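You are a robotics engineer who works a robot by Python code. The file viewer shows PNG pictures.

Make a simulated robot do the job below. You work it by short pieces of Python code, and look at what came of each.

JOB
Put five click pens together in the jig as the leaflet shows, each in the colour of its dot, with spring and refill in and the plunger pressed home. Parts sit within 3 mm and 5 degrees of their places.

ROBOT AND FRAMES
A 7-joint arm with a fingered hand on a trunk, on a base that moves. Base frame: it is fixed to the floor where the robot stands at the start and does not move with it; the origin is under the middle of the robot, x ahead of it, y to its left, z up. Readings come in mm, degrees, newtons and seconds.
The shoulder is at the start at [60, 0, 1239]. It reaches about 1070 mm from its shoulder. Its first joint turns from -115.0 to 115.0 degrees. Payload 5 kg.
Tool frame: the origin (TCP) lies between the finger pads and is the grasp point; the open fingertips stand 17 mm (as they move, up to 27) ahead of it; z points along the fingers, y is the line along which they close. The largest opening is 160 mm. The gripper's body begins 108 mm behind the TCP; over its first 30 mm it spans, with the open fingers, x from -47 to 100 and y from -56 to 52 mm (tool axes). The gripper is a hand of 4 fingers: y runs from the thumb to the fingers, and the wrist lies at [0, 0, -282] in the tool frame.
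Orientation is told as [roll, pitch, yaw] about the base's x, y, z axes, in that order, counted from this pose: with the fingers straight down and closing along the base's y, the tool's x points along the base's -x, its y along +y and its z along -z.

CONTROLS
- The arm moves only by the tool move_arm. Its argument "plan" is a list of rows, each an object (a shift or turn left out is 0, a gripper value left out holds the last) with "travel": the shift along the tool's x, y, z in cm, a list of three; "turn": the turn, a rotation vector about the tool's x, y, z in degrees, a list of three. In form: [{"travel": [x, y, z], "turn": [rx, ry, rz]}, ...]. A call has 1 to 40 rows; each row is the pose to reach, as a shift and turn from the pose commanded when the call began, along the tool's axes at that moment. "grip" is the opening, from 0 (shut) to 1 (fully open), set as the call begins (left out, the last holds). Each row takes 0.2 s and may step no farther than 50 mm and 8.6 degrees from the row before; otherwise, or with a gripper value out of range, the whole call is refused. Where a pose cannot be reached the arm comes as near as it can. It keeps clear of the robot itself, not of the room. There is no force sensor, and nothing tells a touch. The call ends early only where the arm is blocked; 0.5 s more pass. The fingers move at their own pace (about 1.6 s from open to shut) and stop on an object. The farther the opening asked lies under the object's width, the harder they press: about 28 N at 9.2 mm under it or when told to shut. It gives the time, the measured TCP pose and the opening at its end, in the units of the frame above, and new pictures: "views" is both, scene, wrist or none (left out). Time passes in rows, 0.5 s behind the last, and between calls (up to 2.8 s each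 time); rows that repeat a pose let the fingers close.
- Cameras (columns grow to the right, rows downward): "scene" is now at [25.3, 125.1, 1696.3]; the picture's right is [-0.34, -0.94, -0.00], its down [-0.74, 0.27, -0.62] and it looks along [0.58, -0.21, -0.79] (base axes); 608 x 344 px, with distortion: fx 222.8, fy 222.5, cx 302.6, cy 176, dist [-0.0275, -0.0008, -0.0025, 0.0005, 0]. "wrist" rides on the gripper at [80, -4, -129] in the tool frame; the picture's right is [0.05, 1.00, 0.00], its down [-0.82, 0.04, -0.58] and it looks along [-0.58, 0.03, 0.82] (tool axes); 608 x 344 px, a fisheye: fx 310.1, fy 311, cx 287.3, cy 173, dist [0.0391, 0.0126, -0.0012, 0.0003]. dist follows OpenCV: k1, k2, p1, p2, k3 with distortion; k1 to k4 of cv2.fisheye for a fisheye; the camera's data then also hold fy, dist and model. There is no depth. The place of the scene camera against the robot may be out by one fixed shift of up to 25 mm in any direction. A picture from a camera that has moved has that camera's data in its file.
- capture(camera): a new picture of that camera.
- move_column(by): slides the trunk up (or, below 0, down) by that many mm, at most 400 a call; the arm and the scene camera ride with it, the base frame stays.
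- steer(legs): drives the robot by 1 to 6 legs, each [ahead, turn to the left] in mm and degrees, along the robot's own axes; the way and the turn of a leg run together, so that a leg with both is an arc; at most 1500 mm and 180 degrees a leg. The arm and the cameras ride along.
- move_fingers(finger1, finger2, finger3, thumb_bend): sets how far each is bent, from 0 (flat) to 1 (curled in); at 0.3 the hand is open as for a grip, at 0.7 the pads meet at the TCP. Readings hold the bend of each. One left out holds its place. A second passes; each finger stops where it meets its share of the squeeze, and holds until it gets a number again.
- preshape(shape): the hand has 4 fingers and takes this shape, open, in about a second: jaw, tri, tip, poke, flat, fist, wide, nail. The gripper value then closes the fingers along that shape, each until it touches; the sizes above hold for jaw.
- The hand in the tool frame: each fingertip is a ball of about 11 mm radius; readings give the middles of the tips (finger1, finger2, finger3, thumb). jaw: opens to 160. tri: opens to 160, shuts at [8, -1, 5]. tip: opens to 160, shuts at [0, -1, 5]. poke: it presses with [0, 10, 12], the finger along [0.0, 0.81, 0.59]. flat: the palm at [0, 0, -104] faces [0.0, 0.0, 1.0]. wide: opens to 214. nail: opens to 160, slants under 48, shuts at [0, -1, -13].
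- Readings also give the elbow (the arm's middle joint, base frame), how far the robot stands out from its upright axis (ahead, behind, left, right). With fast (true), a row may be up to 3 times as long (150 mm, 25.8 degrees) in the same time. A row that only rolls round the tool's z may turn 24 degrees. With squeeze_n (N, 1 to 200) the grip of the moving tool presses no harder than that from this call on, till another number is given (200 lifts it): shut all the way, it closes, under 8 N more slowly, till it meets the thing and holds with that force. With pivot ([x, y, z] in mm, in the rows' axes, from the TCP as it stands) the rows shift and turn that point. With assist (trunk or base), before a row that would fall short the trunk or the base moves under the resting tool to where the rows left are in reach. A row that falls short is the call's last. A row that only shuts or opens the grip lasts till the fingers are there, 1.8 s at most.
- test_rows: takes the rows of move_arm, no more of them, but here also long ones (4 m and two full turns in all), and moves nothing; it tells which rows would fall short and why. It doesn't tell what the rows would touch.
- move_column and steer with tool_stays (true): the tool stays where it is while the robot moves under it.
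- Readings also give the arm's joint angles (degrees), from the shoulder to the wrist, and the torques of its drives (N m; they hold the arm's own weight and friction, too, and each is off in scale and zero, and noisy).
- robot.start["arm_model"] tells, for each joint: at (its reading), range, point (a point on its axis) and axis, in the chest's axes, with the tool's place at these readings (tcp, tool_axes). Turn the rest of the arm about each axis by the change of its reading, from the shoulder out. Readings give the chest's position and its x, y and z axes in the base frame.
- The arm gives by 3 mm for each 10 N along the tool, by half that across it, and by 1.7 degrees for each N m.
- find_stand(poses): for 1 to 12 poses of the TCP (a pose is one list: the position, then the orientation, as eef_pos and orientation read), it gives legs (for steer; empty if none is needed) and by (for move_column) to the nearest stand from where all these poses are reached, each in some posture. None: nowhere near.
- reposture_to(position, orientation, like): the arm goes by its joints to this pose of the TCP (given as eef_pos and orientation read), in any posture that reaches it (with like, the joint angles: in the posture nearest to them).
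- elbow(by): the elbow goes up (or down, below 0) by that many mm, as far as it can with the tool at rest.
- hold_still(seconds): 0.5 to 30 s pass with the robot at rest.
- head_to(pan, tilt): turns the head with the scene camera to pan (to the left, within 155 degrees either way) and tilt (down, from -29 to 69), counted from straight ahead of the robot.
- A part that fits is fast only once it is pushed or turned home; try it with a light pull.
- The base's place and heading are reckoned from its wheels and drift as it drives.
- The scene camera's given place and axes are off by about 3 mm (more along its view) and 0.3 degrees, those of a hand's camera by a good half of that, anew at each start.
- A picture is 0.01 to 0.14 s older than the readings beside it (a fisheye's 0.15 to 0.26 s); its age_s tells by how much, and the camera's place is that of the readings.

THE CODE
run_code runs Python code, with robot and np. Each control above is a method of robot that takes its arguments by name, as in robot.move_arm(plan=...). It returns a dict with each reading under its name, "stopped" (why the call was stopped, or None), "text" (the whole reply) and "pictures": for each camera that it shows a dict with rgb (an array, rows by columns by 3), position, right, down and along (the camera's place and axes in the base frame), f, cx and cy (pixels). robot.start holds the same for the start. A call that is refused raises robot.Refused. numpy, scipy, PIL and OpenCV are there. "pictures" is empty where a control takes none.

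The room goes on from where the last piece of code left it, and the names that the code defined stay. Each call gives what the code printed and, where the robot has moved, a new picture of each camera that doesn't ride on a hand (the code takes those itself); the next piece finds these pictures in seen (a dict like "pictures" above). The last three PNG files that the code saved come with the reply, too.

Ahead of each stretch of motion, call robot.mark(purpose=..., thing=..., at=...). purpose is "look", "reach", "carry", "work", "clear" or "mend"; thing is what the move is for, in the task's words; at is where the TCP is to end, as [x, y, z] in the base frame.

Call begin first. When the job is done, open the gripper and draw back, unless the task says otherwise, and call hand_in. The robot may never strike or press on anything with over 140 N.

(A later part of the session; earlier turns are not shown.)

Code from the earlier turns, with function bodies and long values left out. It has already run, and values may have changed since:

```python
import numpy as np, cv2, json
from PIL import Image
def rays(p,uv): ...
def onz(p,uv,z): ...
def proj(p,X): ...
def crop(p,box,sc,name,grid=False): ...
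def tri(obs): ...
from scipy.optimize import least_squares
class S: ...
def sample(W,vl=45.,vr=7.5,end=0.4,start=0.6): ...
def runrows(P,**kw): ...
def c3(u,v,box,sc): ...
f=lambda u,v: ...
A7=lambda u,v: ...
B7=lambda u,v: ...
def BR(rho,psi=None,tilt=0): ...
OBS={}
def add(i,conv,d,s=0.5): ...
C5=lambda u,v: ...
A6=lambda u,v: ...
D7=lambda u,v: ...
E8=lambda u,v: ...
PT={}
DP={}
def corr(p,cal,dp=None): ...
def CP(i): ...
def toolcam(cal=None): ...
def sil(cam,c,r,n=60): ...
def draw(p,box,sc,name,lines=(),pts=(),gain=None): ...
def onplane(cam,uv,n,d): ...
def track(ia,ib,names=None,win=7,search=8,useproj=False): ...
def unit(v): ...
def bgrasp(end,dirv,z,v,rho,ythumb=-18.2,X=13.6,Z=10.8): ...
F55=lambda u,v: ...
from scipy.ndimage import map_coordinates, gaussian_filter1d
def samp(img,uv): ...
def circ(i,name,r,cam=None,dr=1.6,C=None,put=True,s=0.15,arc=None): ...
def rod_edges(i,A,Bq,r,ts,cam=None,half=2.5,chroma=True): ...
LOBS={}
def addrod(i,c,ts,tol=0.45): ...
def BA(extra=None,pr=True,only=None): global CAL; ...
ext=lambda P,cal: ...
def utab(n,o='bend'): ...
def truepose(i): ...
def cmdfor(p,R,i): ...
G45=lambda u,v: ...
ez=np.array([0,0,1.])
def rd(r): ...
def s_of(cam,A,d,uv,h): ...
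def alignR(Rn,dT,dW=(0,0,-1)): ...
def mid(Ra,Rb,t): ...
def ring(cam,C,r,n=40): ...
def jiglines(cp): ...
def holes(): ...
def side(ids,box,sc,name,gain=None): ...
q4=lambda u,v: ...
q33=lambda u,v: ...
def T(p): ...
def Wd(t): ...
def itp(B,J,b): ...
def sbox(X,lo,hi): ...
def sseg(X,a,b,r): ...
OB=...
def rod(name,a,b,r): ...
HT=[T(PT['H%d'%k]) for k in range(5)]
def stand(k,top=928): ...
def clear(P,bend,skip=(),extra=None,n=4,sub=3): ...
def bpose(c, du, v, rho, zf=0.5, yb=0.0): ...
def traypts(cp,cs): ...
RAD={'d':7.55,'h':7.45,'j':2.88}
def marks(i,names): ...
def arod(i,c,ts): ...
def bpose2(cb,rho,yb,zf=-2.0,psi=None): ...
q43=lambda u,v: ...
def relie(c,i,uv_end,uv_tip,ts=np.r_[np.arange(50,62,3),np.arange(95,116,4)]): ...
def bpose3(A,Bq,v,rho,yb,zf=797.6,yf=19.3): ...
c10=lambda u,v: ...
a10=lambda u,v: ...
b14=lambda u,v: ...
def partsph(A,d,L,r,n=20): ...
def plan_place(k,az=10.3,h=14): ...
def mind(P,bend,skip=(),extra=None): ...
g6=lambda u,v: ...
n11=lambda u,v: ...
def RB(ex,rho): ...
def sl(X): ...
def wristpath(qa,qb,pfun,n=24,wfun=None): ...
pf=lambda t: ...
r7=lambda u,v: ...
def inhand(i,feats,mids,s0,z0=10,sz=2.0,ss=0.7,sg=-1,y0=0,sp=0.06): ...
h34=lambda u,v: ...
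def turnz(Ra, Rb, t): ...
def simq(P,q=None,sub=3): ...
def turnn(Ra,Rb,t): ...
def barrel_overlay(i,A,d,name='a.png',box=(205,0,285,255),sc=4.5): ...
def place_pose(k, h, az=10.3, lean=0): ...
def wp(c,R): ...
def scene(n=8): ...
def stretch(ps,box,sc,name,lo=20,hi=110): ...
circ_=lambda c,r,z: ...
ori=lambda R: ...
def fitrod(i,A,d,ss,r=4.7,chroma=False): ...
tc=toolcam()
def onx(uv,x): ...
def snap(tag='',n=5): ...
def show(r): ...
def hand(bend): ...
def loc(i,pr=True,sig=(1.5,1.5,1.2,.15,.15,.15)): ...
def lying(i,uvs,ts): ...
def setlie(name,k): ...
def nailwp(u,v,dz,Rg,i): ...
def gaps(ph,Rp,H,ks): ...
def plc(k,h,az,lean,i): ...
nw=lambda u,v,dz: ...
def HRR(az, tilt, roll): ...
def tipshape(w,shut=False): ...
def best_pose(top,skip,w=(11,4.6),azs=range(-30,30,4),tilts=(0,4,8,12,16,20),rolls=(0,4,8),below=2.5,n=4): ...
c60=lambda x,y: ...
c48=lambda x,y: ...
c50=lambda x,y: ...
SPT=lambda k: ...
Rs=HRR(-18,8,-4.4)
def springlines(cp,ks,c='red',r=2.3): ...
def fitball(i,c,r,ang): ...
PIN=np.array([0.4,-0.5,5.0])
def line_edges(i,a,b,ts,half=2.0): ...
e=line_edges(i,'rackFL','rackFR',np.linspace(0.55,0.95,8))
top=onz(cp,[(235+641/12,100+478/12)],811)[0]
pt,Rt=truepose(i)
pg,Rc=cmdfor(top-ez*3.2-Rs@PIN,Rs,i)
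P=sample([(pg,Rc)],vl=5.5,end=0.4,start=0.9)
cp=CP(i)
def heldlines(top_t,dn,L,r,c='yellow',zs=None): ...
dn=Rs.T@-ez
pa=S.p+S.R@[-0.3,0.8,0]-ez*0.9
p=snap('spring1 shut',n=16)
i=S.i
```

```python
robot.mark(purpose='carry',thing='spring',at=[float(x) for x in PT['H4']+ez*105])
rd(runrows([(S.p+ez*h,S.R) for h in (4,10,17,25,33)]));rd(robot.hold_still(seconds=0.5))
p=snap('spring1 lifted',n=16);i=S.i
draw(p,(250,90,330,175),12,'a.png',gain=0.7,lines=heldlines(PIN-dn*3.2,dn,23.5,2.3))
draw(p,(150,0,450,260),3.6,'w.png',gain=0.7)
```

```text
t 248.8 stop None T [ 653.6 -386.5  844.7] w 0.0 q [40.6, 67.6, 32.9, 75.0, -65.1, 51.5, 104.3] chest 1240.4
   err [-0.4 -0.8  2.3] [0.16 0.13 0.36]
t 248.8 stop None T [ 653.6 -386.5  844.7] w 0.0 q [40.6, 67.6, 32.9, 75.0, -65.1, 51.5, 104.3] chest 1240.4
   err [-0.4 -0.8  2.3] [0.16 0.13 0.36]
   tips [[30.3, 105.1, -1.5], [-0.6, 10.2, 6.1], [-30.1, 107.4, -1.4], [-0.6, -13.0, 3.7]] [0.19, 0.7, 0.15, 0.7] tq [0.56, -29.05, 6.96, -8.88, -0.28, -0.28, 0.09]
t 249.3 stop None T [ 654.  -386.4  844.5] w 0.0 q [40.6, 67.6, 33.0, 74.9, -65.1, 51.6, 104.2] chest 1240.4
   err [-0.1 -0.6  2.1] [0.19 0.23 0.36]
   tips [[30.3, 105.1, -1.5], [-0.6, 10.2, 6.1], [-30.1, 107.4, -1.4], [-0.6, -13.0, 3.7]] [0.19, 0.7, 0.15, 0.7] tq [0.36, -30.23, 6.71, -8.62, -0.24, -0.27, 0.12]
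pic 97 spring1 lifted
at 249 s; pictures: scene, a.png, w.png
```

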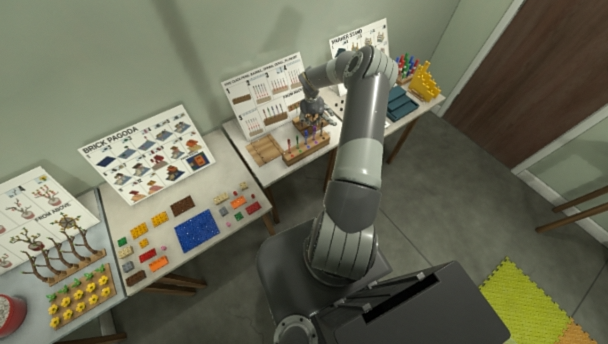

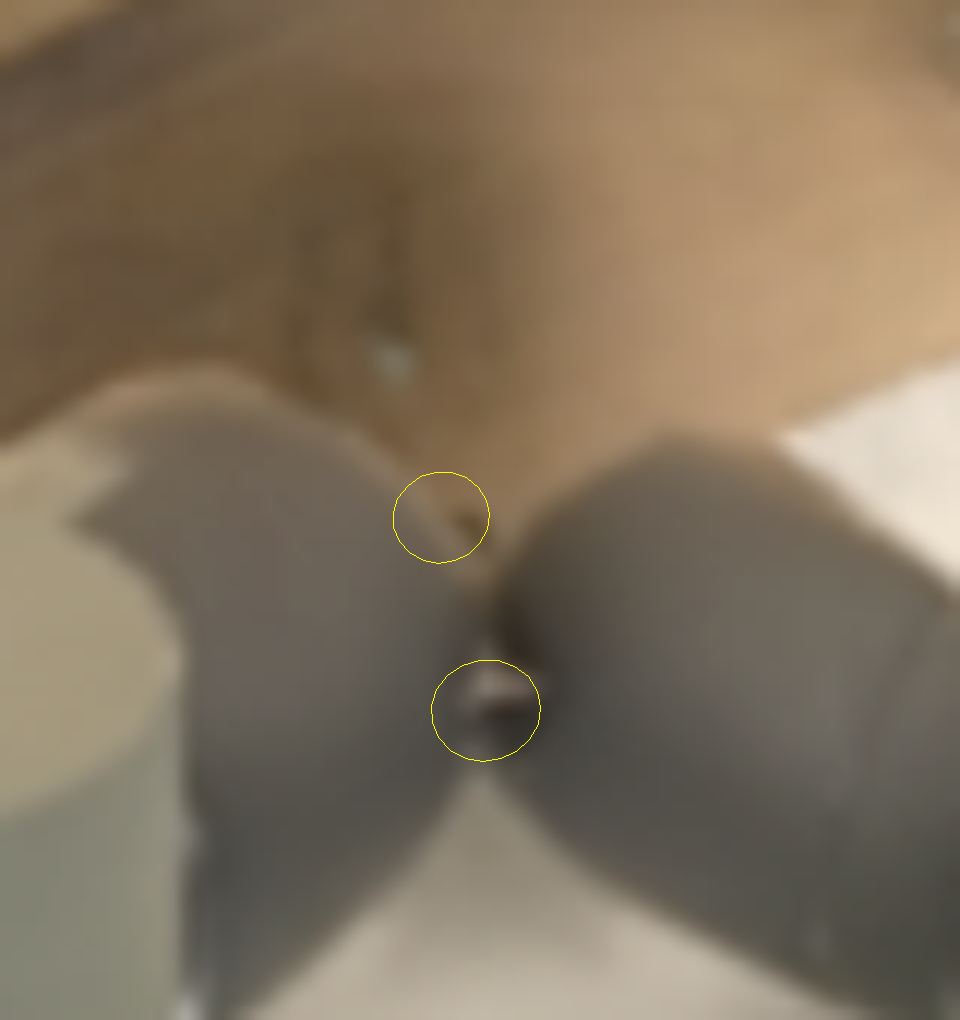

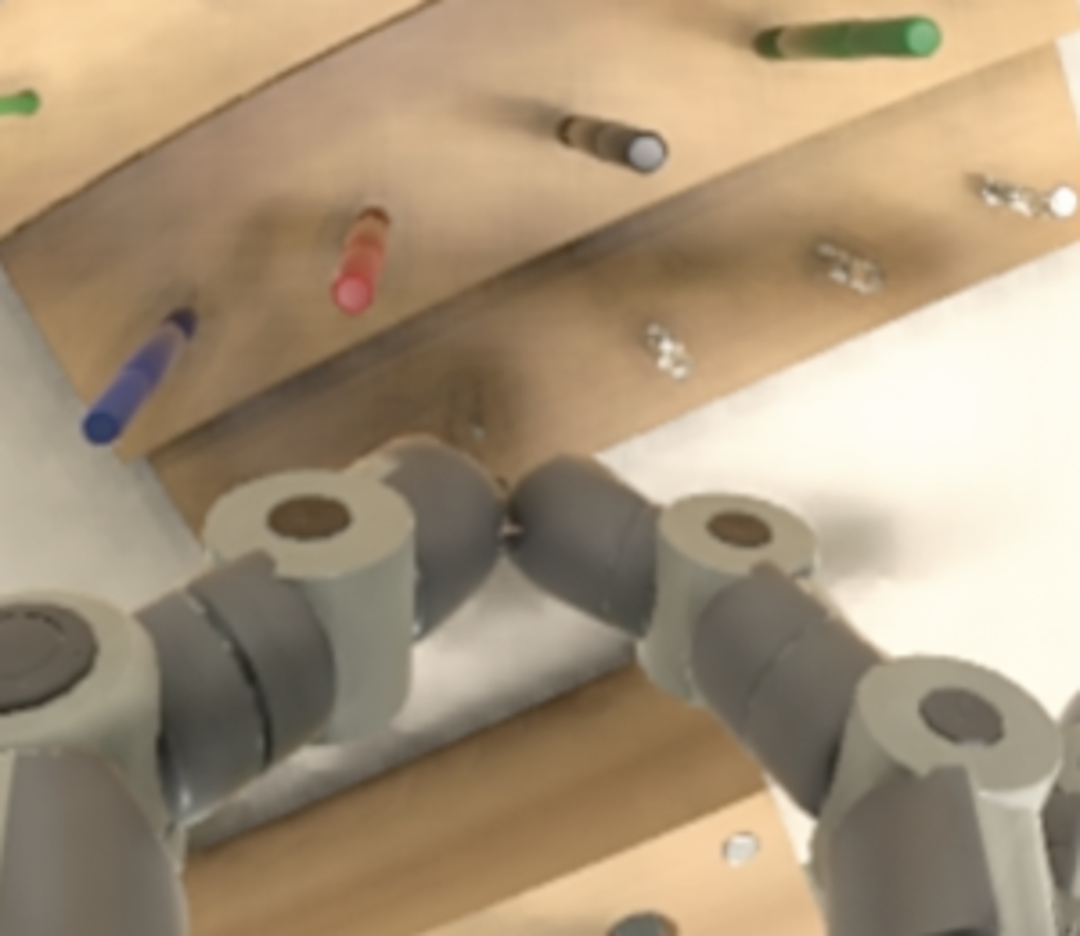

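```python
OB.pop('sp1')
MT=lambda k:Wd([*HT[k][:2],927.5])
SB=PIN+dn*20.3
pt,Rt=truepose(95);pg=MT(0)+ez*20-Rs@SB-np.array([1.0,-0.5,2.5])
Hs=tipshape(0,True);exs=partsph(PIN,dn,22,2.4,6)
W=[(S.p+ez*70,S.R),(Wd([625,-330,982]),S.R),(Wd([578,-225,985]),S.R),(pg,S.R)]
P=sample(W,vl=36,end=0.3);clear(P,Hs,extra=exs,n=4);assert mind(P,Hs,extra=exs)>12
robot.mark(purpose='carry',thing='spring',at=[float(x) for x in pg-ez*30])
rd(runrows(P));rd(robot.hold_still(seconds=0.5))
p=snap('spring over red',n=16);i=S.i;cp=CP(i)
def mouthlines(cp,c,col='cyan',rs=(3.6,5.1)):
    th=np.linspace(0,2*np.pi,30);return [(proj(cp,c+r*np.c_[np.cos(th),np.sin(th),0*th]),col) for r in rs]
draw(p,(250,90,330,175),12,'a.png',gain=0.7,lines=heldlines(PIN-dn*3.2,dn,23.5,2.3)+mouthlines(cp,MT(0)))
draw(p,(0,0,608,344),2,'w.png',pts=[(proj(cp,PT[n]),'cyan') for n in ('d0','d1','d2','d3','d4','jscrewR','jscrewL','tscrewF','rscrewL')])
```

```text
11 rows; nearest: [(16.7, 'bar0', 'part', 10), (17.3, 'pl0', 'thmid', 0), (23.3, 'pl1', 'thtip', 0), (28.1, 'bar4', 'f3prox', 0)]
t 252.0 stop None T [ 564.4 -189.5  973.4] w 0.0 q [39.2, 38.4, 40.0, 113.4, -62.4, 46.0, 129.5] chest 1240.9
   err [-1.6 -0.6  3.2] [0.16 0.13 0.36]
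t 252.0 stop None T [ 564.4 -189.5  973.4] w 0.0 q [39.2, 38.4, 40.0, 113.4, -62.4, 46.0, 129.5] chest 1240.9
   err [-1.6 -0.6  3.2] [0.16 0.13 0.36]
   tips [[30.3, 105.1, -1.5], [-0.6, 10.2, 6.1], [-29.7, 108.0, -0.7], [-0.6, -13.0, 3.7]] [0.19, 0.7, 0.15, 0.7] tq [0.41, -20.62, 5.46, -8.34, -0.21, -0.11, 0.06]
t 252.5 stop None T [ 564.5 -189.6  973.3] w 0.0 q [39.3, 38.4, 40.1, 113.3, -62.4, 46.1, 129.3] chest 1240.8
   err [-1.5 -0.7  3.1] [0.19 0.23 0.36]
   tips [[30.3, 105.1, -1.5], [-0.6, 10.2, 6.1], [-29.7, 108.0, -0.7], [-0.6, -13.0, 3.7]] [0.19, 0.7, 0.15, 0.7] tq [0.16, -20.28, 5.93, -8.35, -0.36, -0.2, 0.0]
pic 98 spring over red
at 252 s; pictures: scene, a.png, w.png
```

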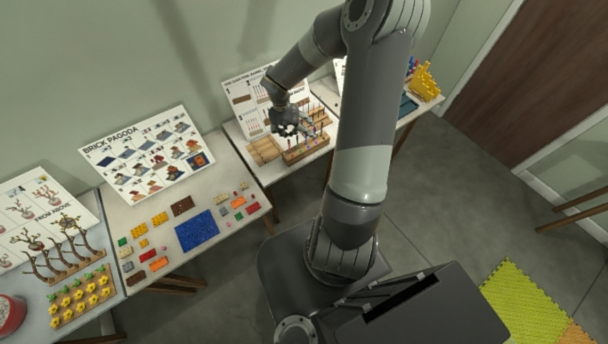

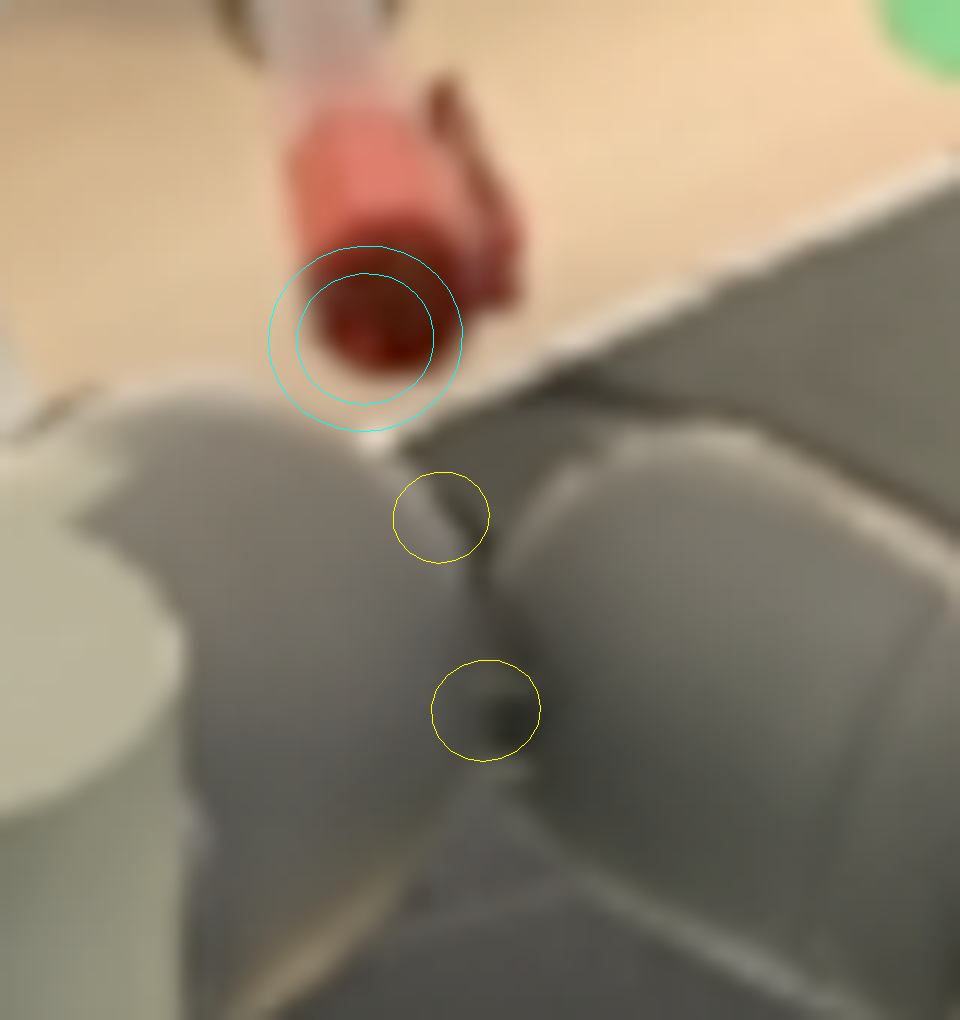

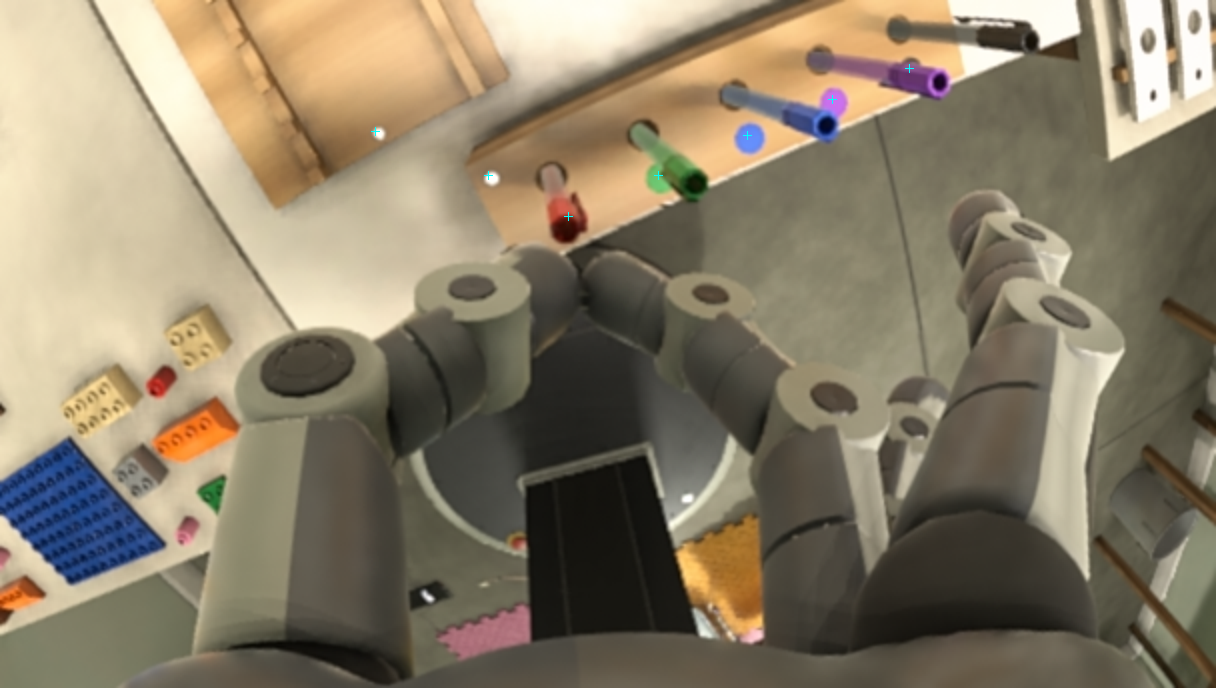

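```python
i=98;DP[i]=np.array([1.8,0.8,0,0,0,0.])
OBS[(i,'jscrewL')]=(245.6,88.8,0.5);OBS[(i,'tscrewF')]=(189.4,66.4,0.5)
for it in range(2): marks(i,['d2']);loc(i)
DP[88]=DP[86].copy()
for it in range(2): marks(88,['d0','d1','d2']);loc(88,sig=(2,2,1.5,.2,.2,.2))
cp=CP(98)
tops98={0:(282.1,114.7),1:(346.8,91.0),2:(413.0,62.3),3:(468.8,41.0),4:(514.5,19.5)}
tops88={0:(198.4,72.8),1:(292,72.4),2:(386.8,76.8),3:(454,81.2)}
for k in range(4):
    X,r=tri([(cp,tops98[k]),(CP(88),tops88[k])]);print(k,T(X)-[*HT[k][:2],0],r)
a=S.pics[98]['rgb'].astype(float);b=S.pics[97]['rgb'].astype(float)
im=[crop(np.clip((x-lo)*g,0,255).astype(np.uint8),(270,120,310,165),14,'x.png') for x,lo,g in ((b,25,2.2),(a,35,3.5))]
o=Image.new('RGB',(1120,630));o.paste(im[0],(0,0));o.paste(im[1],(560,0));o.save('a.png')
draw(cp,(260,0,530,135),4.4,'w.png',lines=sum([mouthlines(cp,onz(cp,[tops98[k]],927.5)[0]) for k in range(5)],[]))
```

```text
mark d2 rejected 7.17 45
loc 98 [ 1.48  1.18  0.17  0.05 -0.04  0.  ] sd [0.55 0.55 1.14] res {'jscrewL': [0.1, -0.1], 'tscrewF': [-0.3, 0.0]}
  mark d2 rejected 7.17 46
loc 98 [ 1.48  1.18  0.17  0.05 -0.04  0.  ] sd [0.55 0.55 1.14] res {'jscrewL': [0.1, -0.1], 'tscrewF': [-0.3, 0.0]}
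loc 88 [-0.33  0.11 -0.11 -0.02 -0.    0.01] sd [0.32 0.16 0.27] res {'d0': [0.0, 0.1], 'd1': [-0.0, -0.1], 'd2': [0.0, 0.1]}
loc 88 [-0.33  0.11 -0.1  -0.02 -0.    0.01] sd [0.32 0.16 0.27] res {'d0': [0.0, 0.1], 'd1': [-0.0, -0.1], 'd2': [0.0, 0.1]}
0 [  3.04  -1.43 927.76] [0.3, 0.3]
1 [ -0.66   1.59 927.88] [0.3, 0.3]
2 [ -0.75   0.18 927.75] [0.02, 0.02]
3 [ -0.59   3.5  929.31] [1.27, 1.27]
at 252 s; pictures: x.png, a.png, w.png
```

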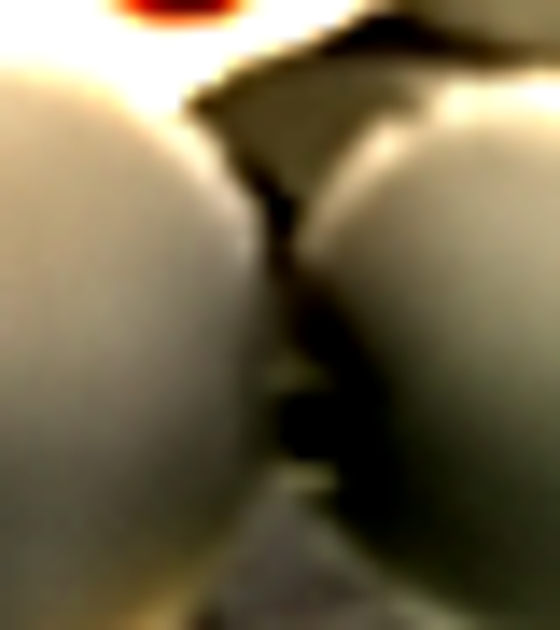

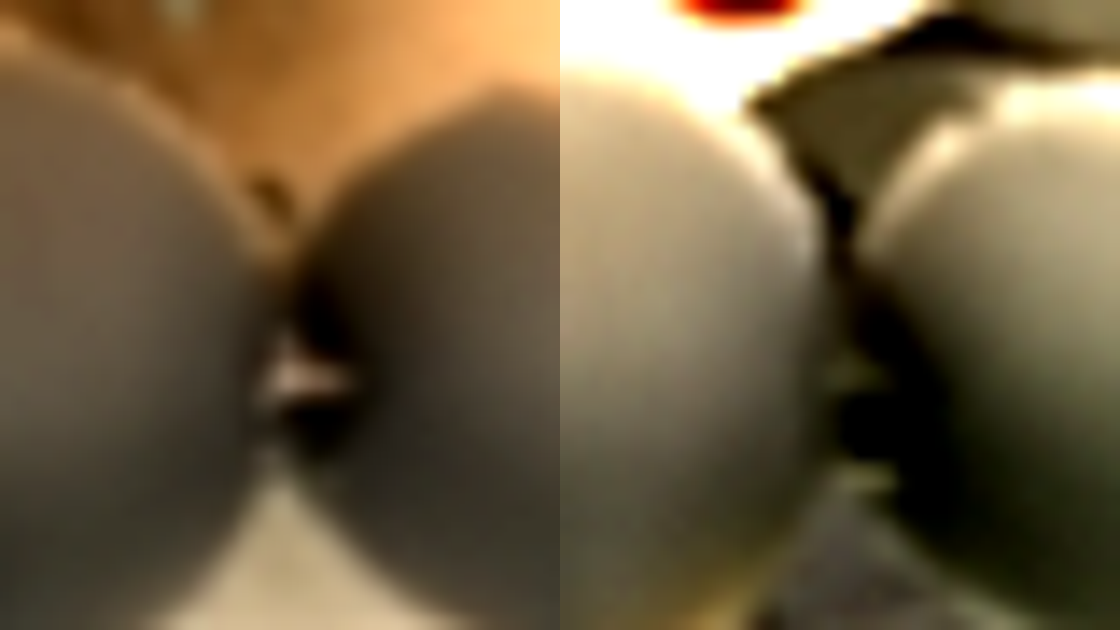

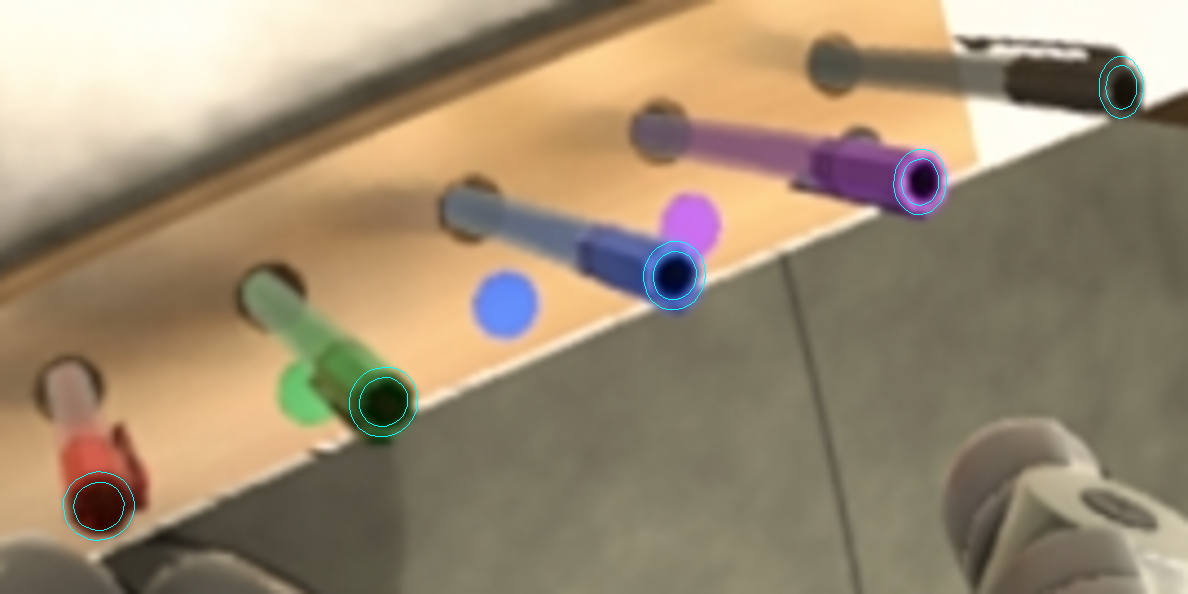

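```python
a=S.pics[98]['rgb']
ims=[crop(a,(268,92,298,128),13,'x.png'),crop(np.repeat(a[...,1:2],3,2),(268,92,298,128),13,'x.png'),crop(np.repeat(np.clip((a[...,0:1].astype(float)-a[...,1:2])*2.5,0,255).astype(np.uint8),3,2),(268,92,298,128),13,'x.png')]
ims+=[crop(a,(332,72,362,108),13,'x.png'),crop(a,(398,44,428,80),13,'x.png'),crop(a,(453,24,483,60),13,'x.png')]
o=Image.new('RGB',(390*3,468*2))
for n,m in enumerate(ims): o.paste(m,((n%3)*390,(n//3)*468))
o.save('a.png')
```

```text
at 252 s; pictures: x.png, a.png
```

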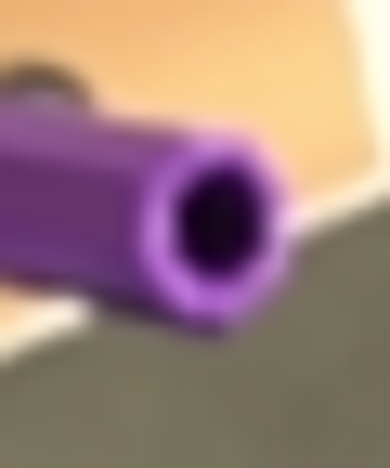

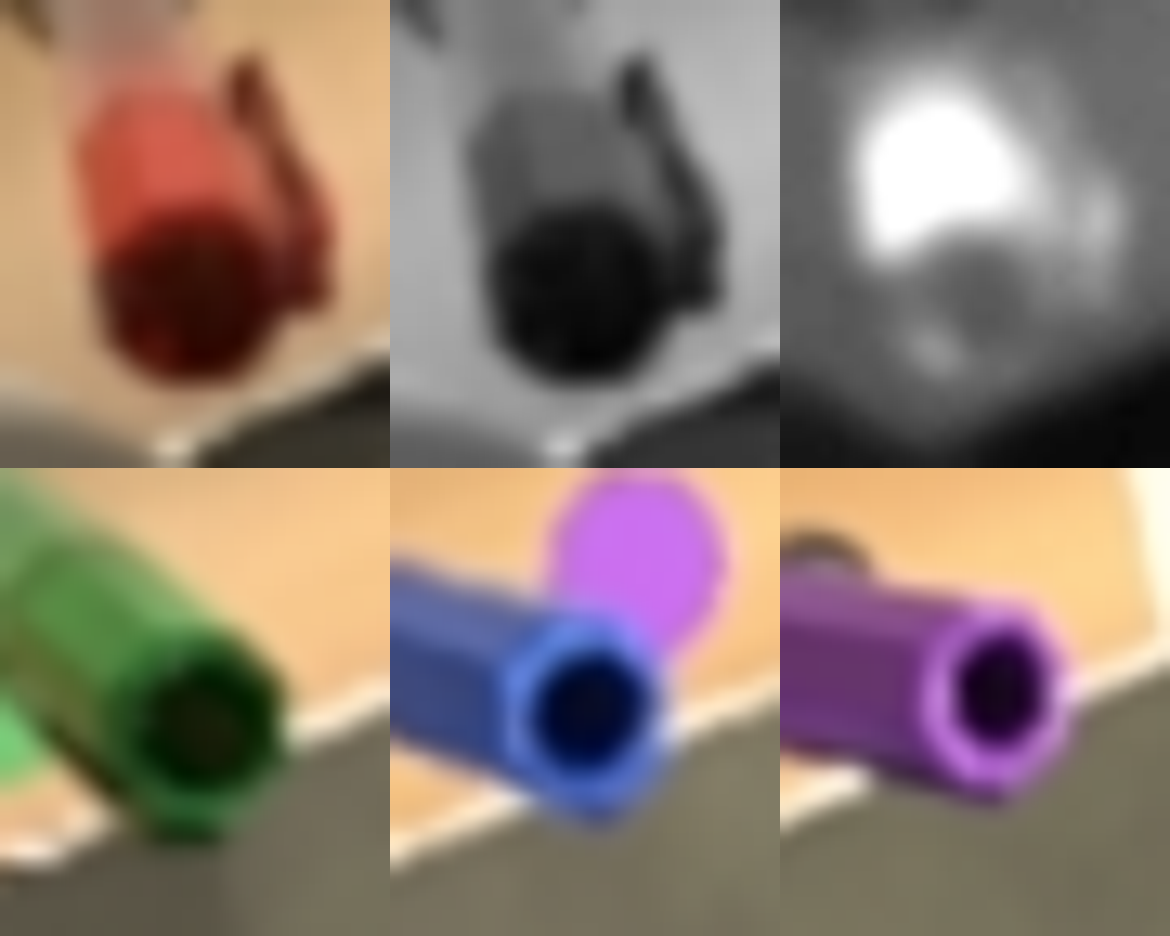

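```python
ZM=927.8
def tool_pt(uv,below,dn):
    r=rays(tc,[uv])[0];o=tc['position'];return o+r*((PIN+dn*below-o)@dn)/(r@dn)
SB=tool_pt((286.8,135.5),19.0,dn);print(SB,PIN+dn*19)
i=98;cp=CP(i);MO={0:onz(cp,[(282.1,114.0)],ZM)[0]};print(T(MO[0]))
pt,Rt=truepose(i);print('now',T(pt+Rt@SB)-T(MO[0]),pt-S.p)
def goto_rel(i,tgt,ptool,hs,**kw):
    pt,Rt=truepose(i);pc=S.pics[i]['cmd'][0];dl=tgt-(pt+Rt@ptool)
    return [(pc+dl+ez*h,S.R) for h in hs]
P=goto_rel(i,MO[0],SB,(16,11,7,5,4))
rd(runrows(P));rd(robot.hold_still(seconds=0.5))
p=snap('spring at red',n=16);i=S.i;DP[i]=DP[98].copy();cp=CP(i)
draw(p,(262,100,314,160),18,'a.png',gain=0.8,lines=heldlines(SB,dn,0,2.3,zs=(0,))+heldlines(SB,dn,0,4.8,'magenta',zs=(4,))+mouthlines(cp,MO[0],rs=(4.8,)))
```

```text
[-3.45 -1.72 23.61] [-2.24 -1.96 23.76]
[ 571.46 -191.61  927.8 ]
now [-6.03  1.58 21.88] [-0.27 -0.87  3.38]
t 253.7 stop None T [ 572.3 -191.9  955.4] w 0.0 q [37.4, 40.9, 38.1, 111.9, -63.7, 44.9, 130.9] chest 1240.8
   err [ 0.4 -1.1  3.1] [0.12 0.35 0.35]
t 253.7 stop None T [ 572.3 -191.9  955.4] w 0.0 q [37.4, 40.9, 38.1, 111.9, -63.7, 44.9, 130.9] chest 1240.8
   err [ 0.4 -1.1  3.1] [0.12 0.35 0.35]
   tips [[30.3, 105.1, -1.5], [-0.6, 10.2, 6.1], [-29.7, 108.0, -0.7], [-0.6, -13.0, 3.7]] [0.19, 0.7, 0.15, 0.7] tq [0.96, -21.55, 4.84, -7.58, -0.28, -0.2, 0.18]
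t 254.2 stop None T [ 572.2 -192.   955.6] w 0.0 q [37.4, 40.8, 38.1, 111.9, -63.7, 44.9, 130.9] chest 1240.8
   err [ 0.3 -1.2  3.3] [0.03 0.38 0.23]
   tips [[30.3, 105.1, -1.5], [-0.6, 10.2, 6.1], [-29.7, 108.0, -0.7], [-0.6, -13.0, 3.7]] [0.19, 0.7, 0.15, 0.7] tq [0.96, -21.58, 5.13, -8.3, -0.18, -0.01, 0.13]
pic 99 spring at red
at 254 s; pictures: scene, a.png
```

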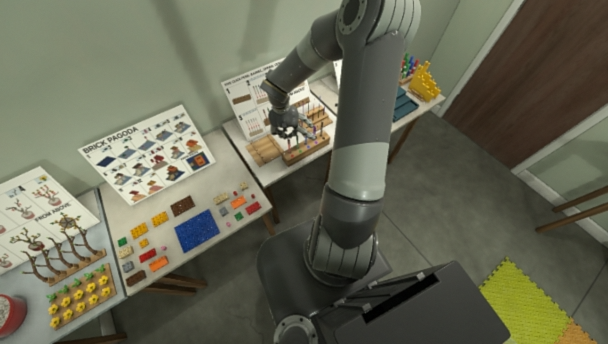

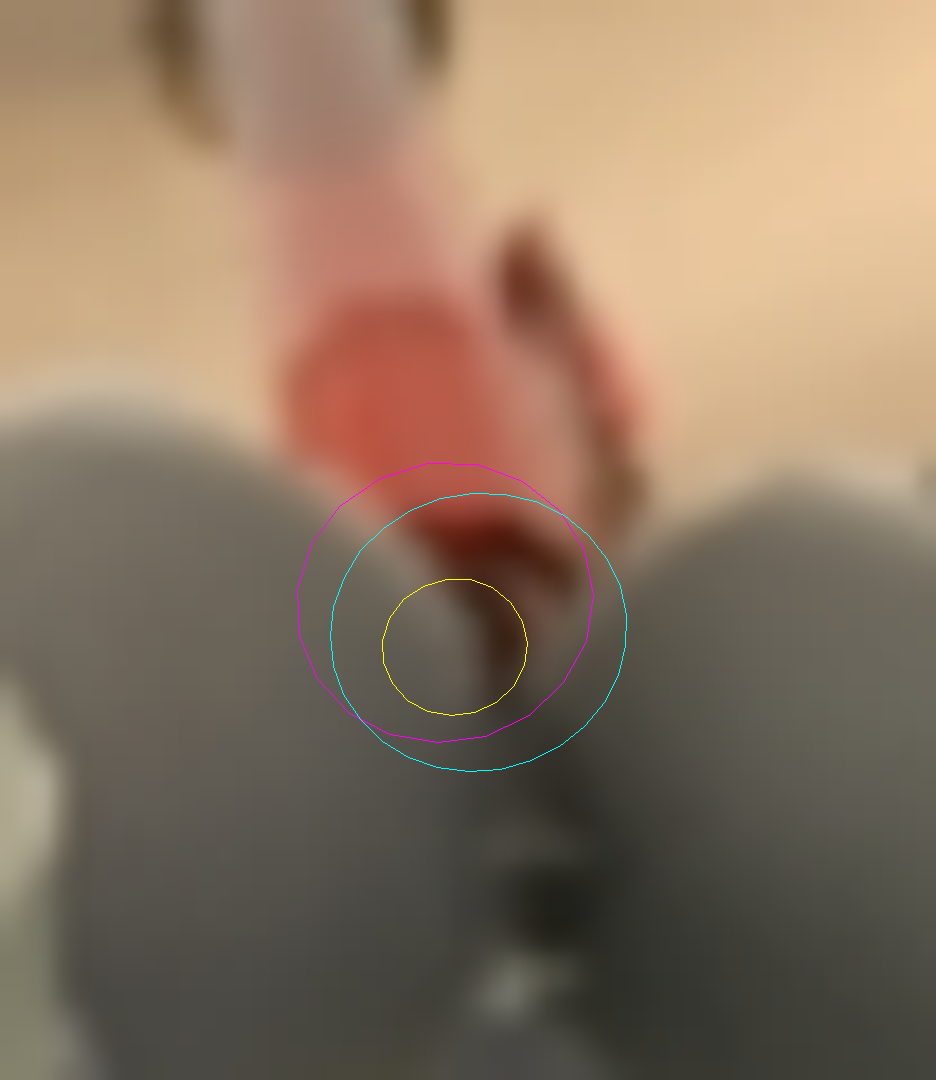

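```python
import inspect
crop(S.pics[99],(0,0,608,344),2,'a.png')
crop(S.pics[99],(262,100,314,160),18,'b.png')
```

```text
at 254 s; pictures: a.png, b.png
```

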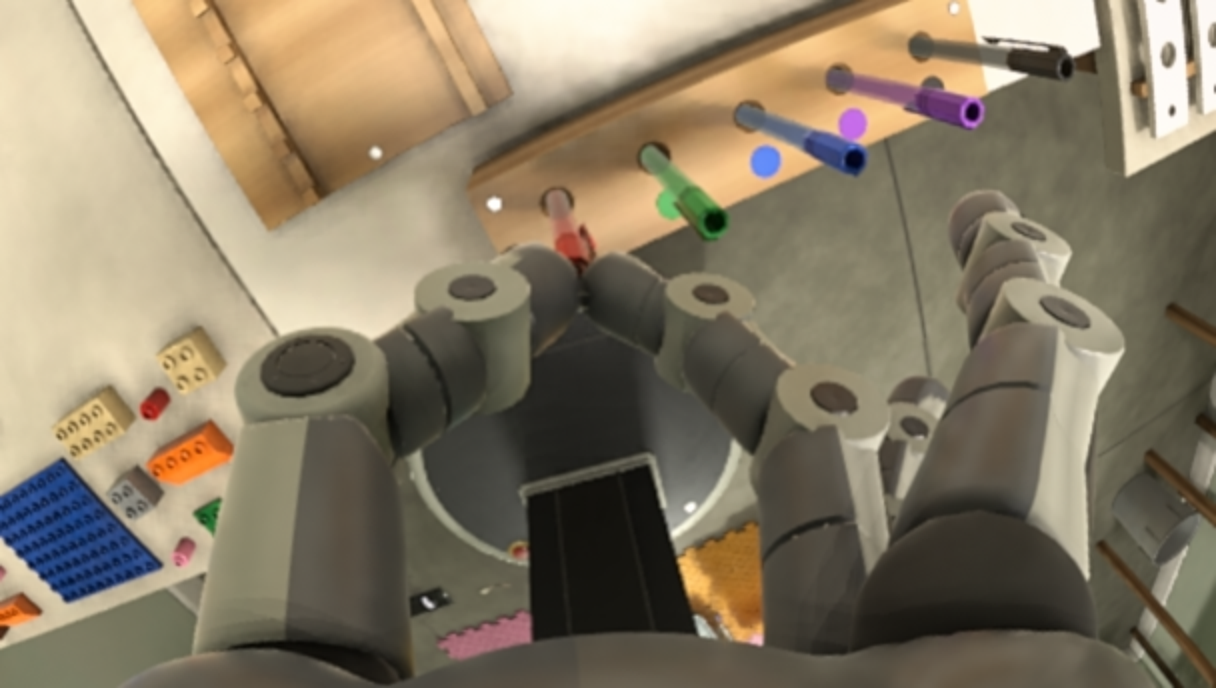

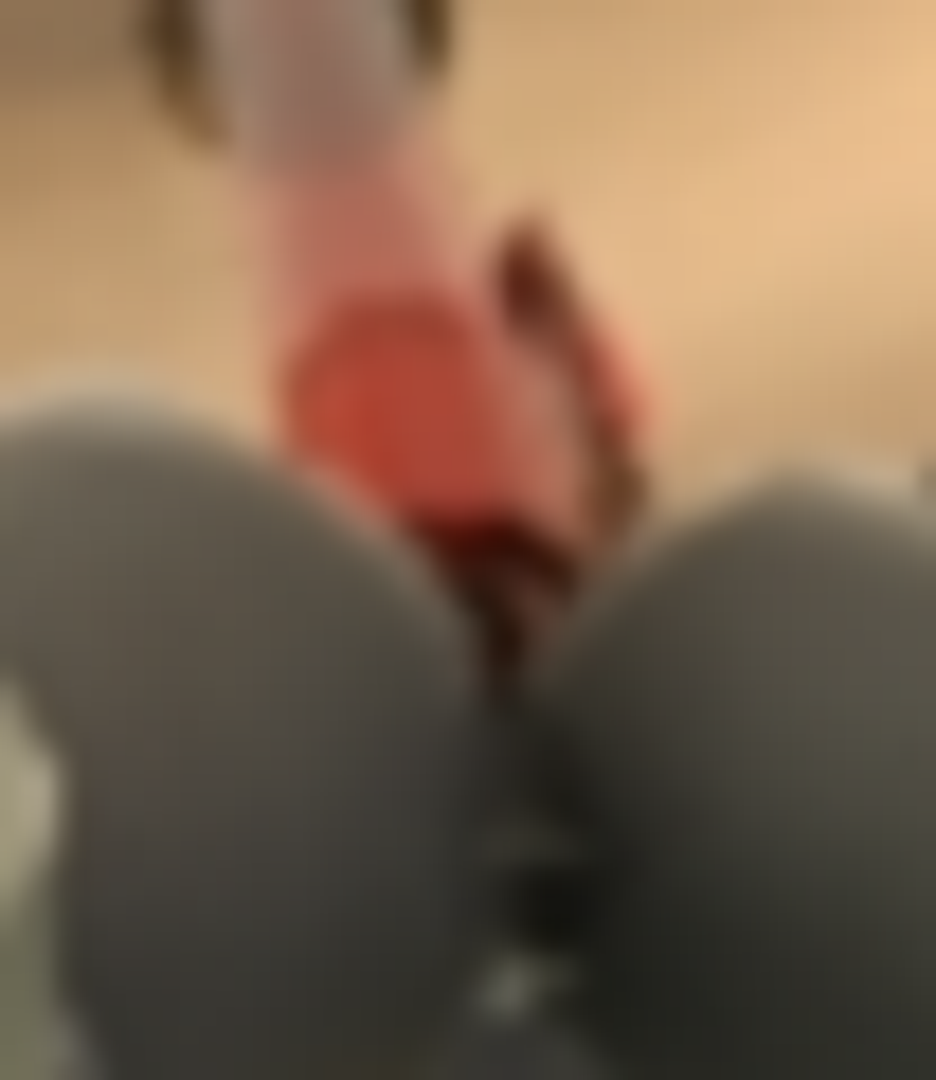

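```python
for i in range(92,100): print(i,S.pics[i]['tag'],T(S.pics[i]['eef']).round(1),DP.get(i))
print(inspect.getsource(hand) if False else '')
i=99;cp=CP(i);pt,Rt=truepose(i)
sb=pt+Rt@SB;print('SB T',T(sb),'MO',T(MO[0]))
box=(262,100,314,160)
L=heldlines(SB-dn*23.5,dn,23.5,2.3)+mouthlines(cp,MO[0],rs=(3.4,4.8))+mouthlines(cp,sb*[1,1,0]+ez*ZM,'magenta',rs=(3.4,))
draw(S.pics[i],box,16,'a.png',lines=L,gain=0.7)
side([96,97,98],(262,100,314,160),8,'b.png',gain=0.7)
```

```text
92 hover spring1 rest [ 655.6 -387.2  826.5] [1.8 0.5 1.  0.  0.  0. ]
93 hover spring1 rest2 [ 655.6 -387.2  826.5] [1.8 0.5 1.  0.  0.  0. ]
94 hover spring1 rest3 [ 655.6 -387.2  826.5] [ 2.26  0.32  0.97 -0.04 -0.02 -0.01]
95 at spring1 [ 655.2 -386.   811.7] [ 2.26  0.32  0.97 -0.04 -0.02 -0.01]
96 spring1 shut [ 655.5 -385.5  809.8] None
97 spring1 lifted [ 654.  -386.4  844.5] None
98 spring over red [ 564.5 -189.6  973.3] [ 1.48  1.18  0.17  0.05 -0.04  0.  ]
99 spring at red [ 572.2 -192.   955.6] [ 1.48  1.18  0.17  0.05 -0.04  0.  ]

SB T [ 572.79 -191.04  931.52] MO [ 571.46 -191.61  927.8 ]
at 254 s; pictures: a.png, b.png
```

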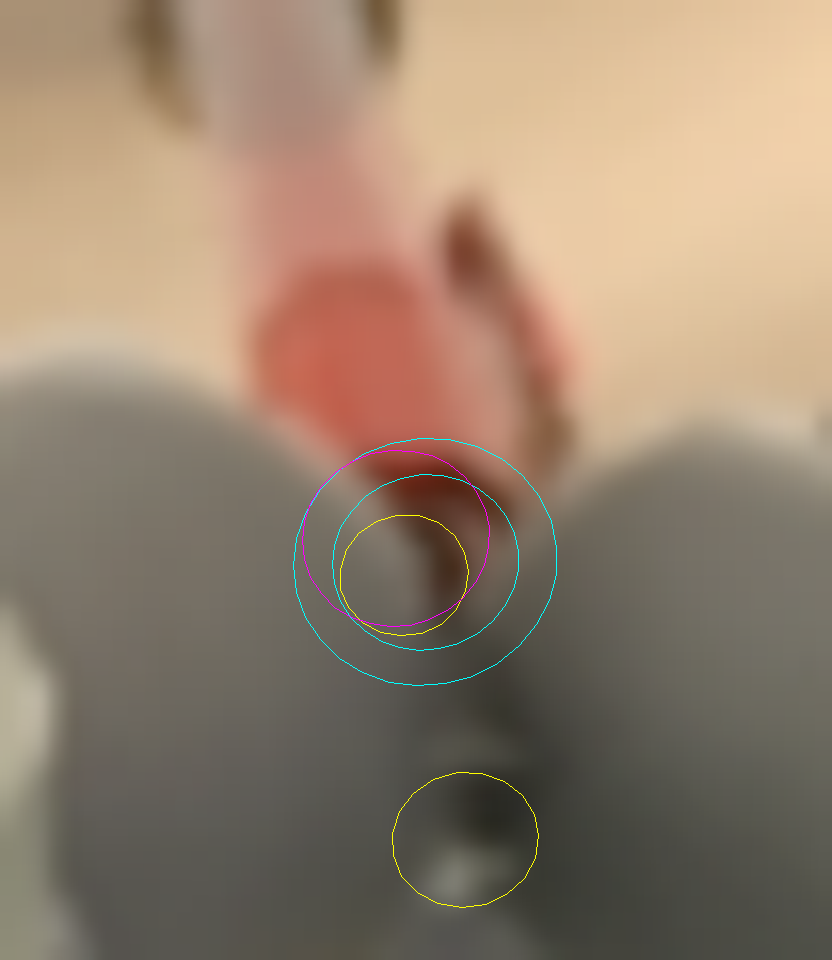

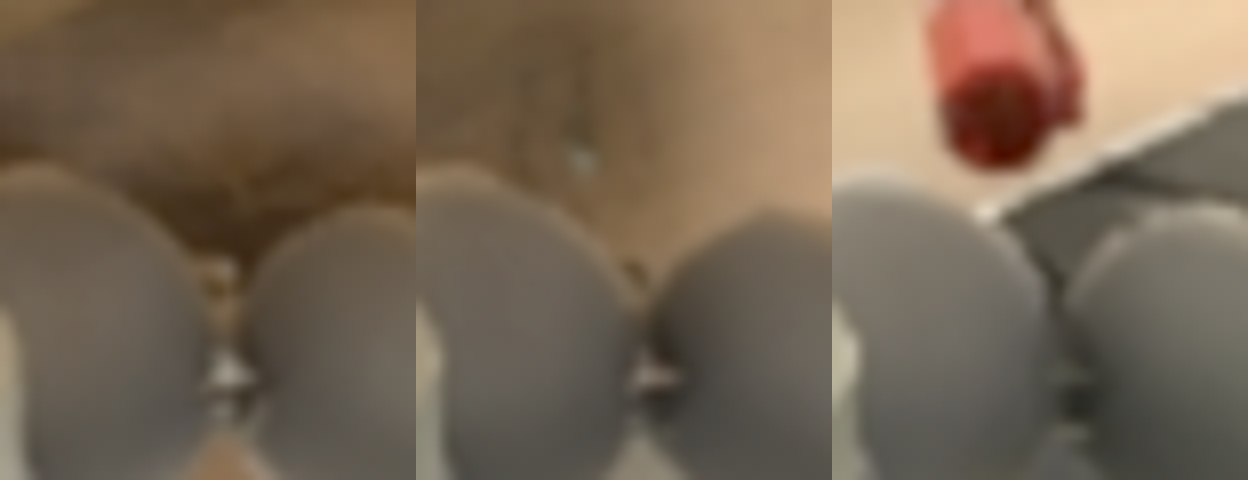

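```python
print([(k,v) for k,v in OBS.items() if k[0]==98])
print(RAD, [k for k in PT])
names=[k[1] for k in OBS if k[0]==98]
marks(99,names);loc(99)
i=99;cp=CP(i);pt,Rt=truepose(i)
sb=pt+Rt@SB;print('SB T',T(sb),'MO',T(MO[0]),'d tool',Rt.T@(MO[0]+ez*(sb[2]-ZM)-sb))
L=heldlines(SB-dn*23.5,dn,23.5,2.3)+mouthlines(cp,MO[0],rs=(3.4,4.8))+mouthlines(cp,sb*[1,1,0]+ez*ZM,'magenta',rs=(3.4,))
draw(S.pics[i],box,16,'a.png',lines=L,gain=0.7)
draw(S.pics[98],(262,85,314,145),16,'b.png',lines=mouthlines(CP(98),MO[0],rs=(3.4,4.8)),gain=0.7)
```

```text
[((98, 'jscrewL'), (245.6, 88.8, 0.5)), ((98, 'tscrewF'), (189.4, 66.4, 0.5))]
{'d': 7.55, 'h': 7.45, 'j': 2.88} ['bclip', 'bcol', 'bend', 'btip', 'd0', 'd1', 'd2', 'd3', 'gclip', 'gcol', 'gend', 'gtip', 'h0', 'h1', 'h2', 'h3', 'jigBL', 'jscrewL', 'kclip', 'kcol', 'kend', 'ktip', 'leafBL', 'pclip', 'pcol', 'pend', 'pl0b', 'pl0t', 'pl1b', 'pl1t', 'pl2b', 'pl2t', 'pl3b', 'pl3t', 'pl4b', 'pl4t', 'post0', 'post1', 'post2', 'post3', 'ptip', 'rackBL', 'rclip', 'rcol', 'rend', 'rf0b', 'rf0t', 'rf1b', 'rf1t', 'rf2b', 'rf2t', 'rf3b', 'rf4b', 'rscrewL', 'rtip', 'trayBL', 'trayBR', 'trayFR', 'jigFL', 'trayFL', 'H0', 'H1', 'H2', 'H3', 'H4', 'rf3t', 'rf4t', 'h4', 'd4', 'jscrewR', 'tscrewF', 'tscrewB', 'rscrewR', 'rackFL', 'rackFR']
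Traceback (most recent call last):
  File "code194", line 4, in <module>
    marks(99,names);loc(99)
    ~~~~~^^^^^^^^^^
  File "code47", line 16, in marks
    C,rr,k=circ(i,n,RAD[n[0]],dr=2.2 if n[0]=='d' else 1.3,put=False)
                    ~~~^^^^^^
KeyError: 't'
at 254 s; pictures: none, as the robot has not moved
```

```python
def blob(i,n,w=5,s=0.25,put=True):
    u=proj(CP(i),PT[n])[0]
    if not(w+1<u[0]<606-w and w+1<u[1]<342-w): return None
    a=S.pics[i]['rgb'][:,:,2].astype(float)
    for it in range(3):
        x0,y0=int(round(u[0])),int(round(u[1]))
        if not(w<=x0<608-w and w<=y0<344-w): return None
        sub=a[y0-w:y0+w+1,x0-w:x0+w+1];bg=np.percentile(sub,45);pk=sub.max();W=np.clip(sub-(bg+0.35*(pk-bg)),0,0.45*(pk-bg))
        yy,xx=np.mgrid[-w:w+1,-w:w+1];u=np.array([x0+(W*xx).sum()/W.sum(),y0+(W*yy).sum()/W.sum()])
    if put and pk-bg>35: OBS[(i,n)]=(u[0],u[1],s)
    return u.round(2),pk-bg
for i in (98,99):
    for n in ('jscrewL','jscrewR','tscrewF'): print(i,n,blob(i,n))
    marks(i,['d2','d3'])
    loc(i)
for i in (98,99):
    draw(S.pics[i],(160,0,560,200),3,'c%d.png'%i,pts=[(proj(CP(i),PT[n]),'blue') for n in ['jscrewL','jscrewR','tscrewF','d0','d1','d2','d3','d4','h0','h1','h2','h3','h4']])
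```

```text
98 jscrewL (array([245.54,  88.8 ]), np.float64(154.0))
98 jscrewR None
98 tscrewF (array([189.16,  66.3 ]), np.float64(156.0))
  mark d2 rejected 7.17 46
loc 98 [ 1.71  0.97  1.33  0.02 -0.01  0.04] sd [0.41 0.42 0.47] res {'jscrewL': [-0.1, -0.1], 'tscrewF': [-0.0, 0.1], 'd3': [0.1, -0.0]}
99 jscrewL (array([246.77, 101.58]), np.float64(154.0))
99 jscrewR None
99 tscrewF (array([187.51,  75.91]), np.float64(155.0))
  mark d2 rejected 7.17 48
loc 99 [ 1.91  0.11  1.66 -0.01  0.    0.07] sd [0.37 0.38 0.43] res {'jscrewL': [-0.1, -0.1], 'tscrewF': [-0.0, 0.1], 'd3': [0.1, -0.0]}
at 254 s; pictures: c98.png, c99.png
```

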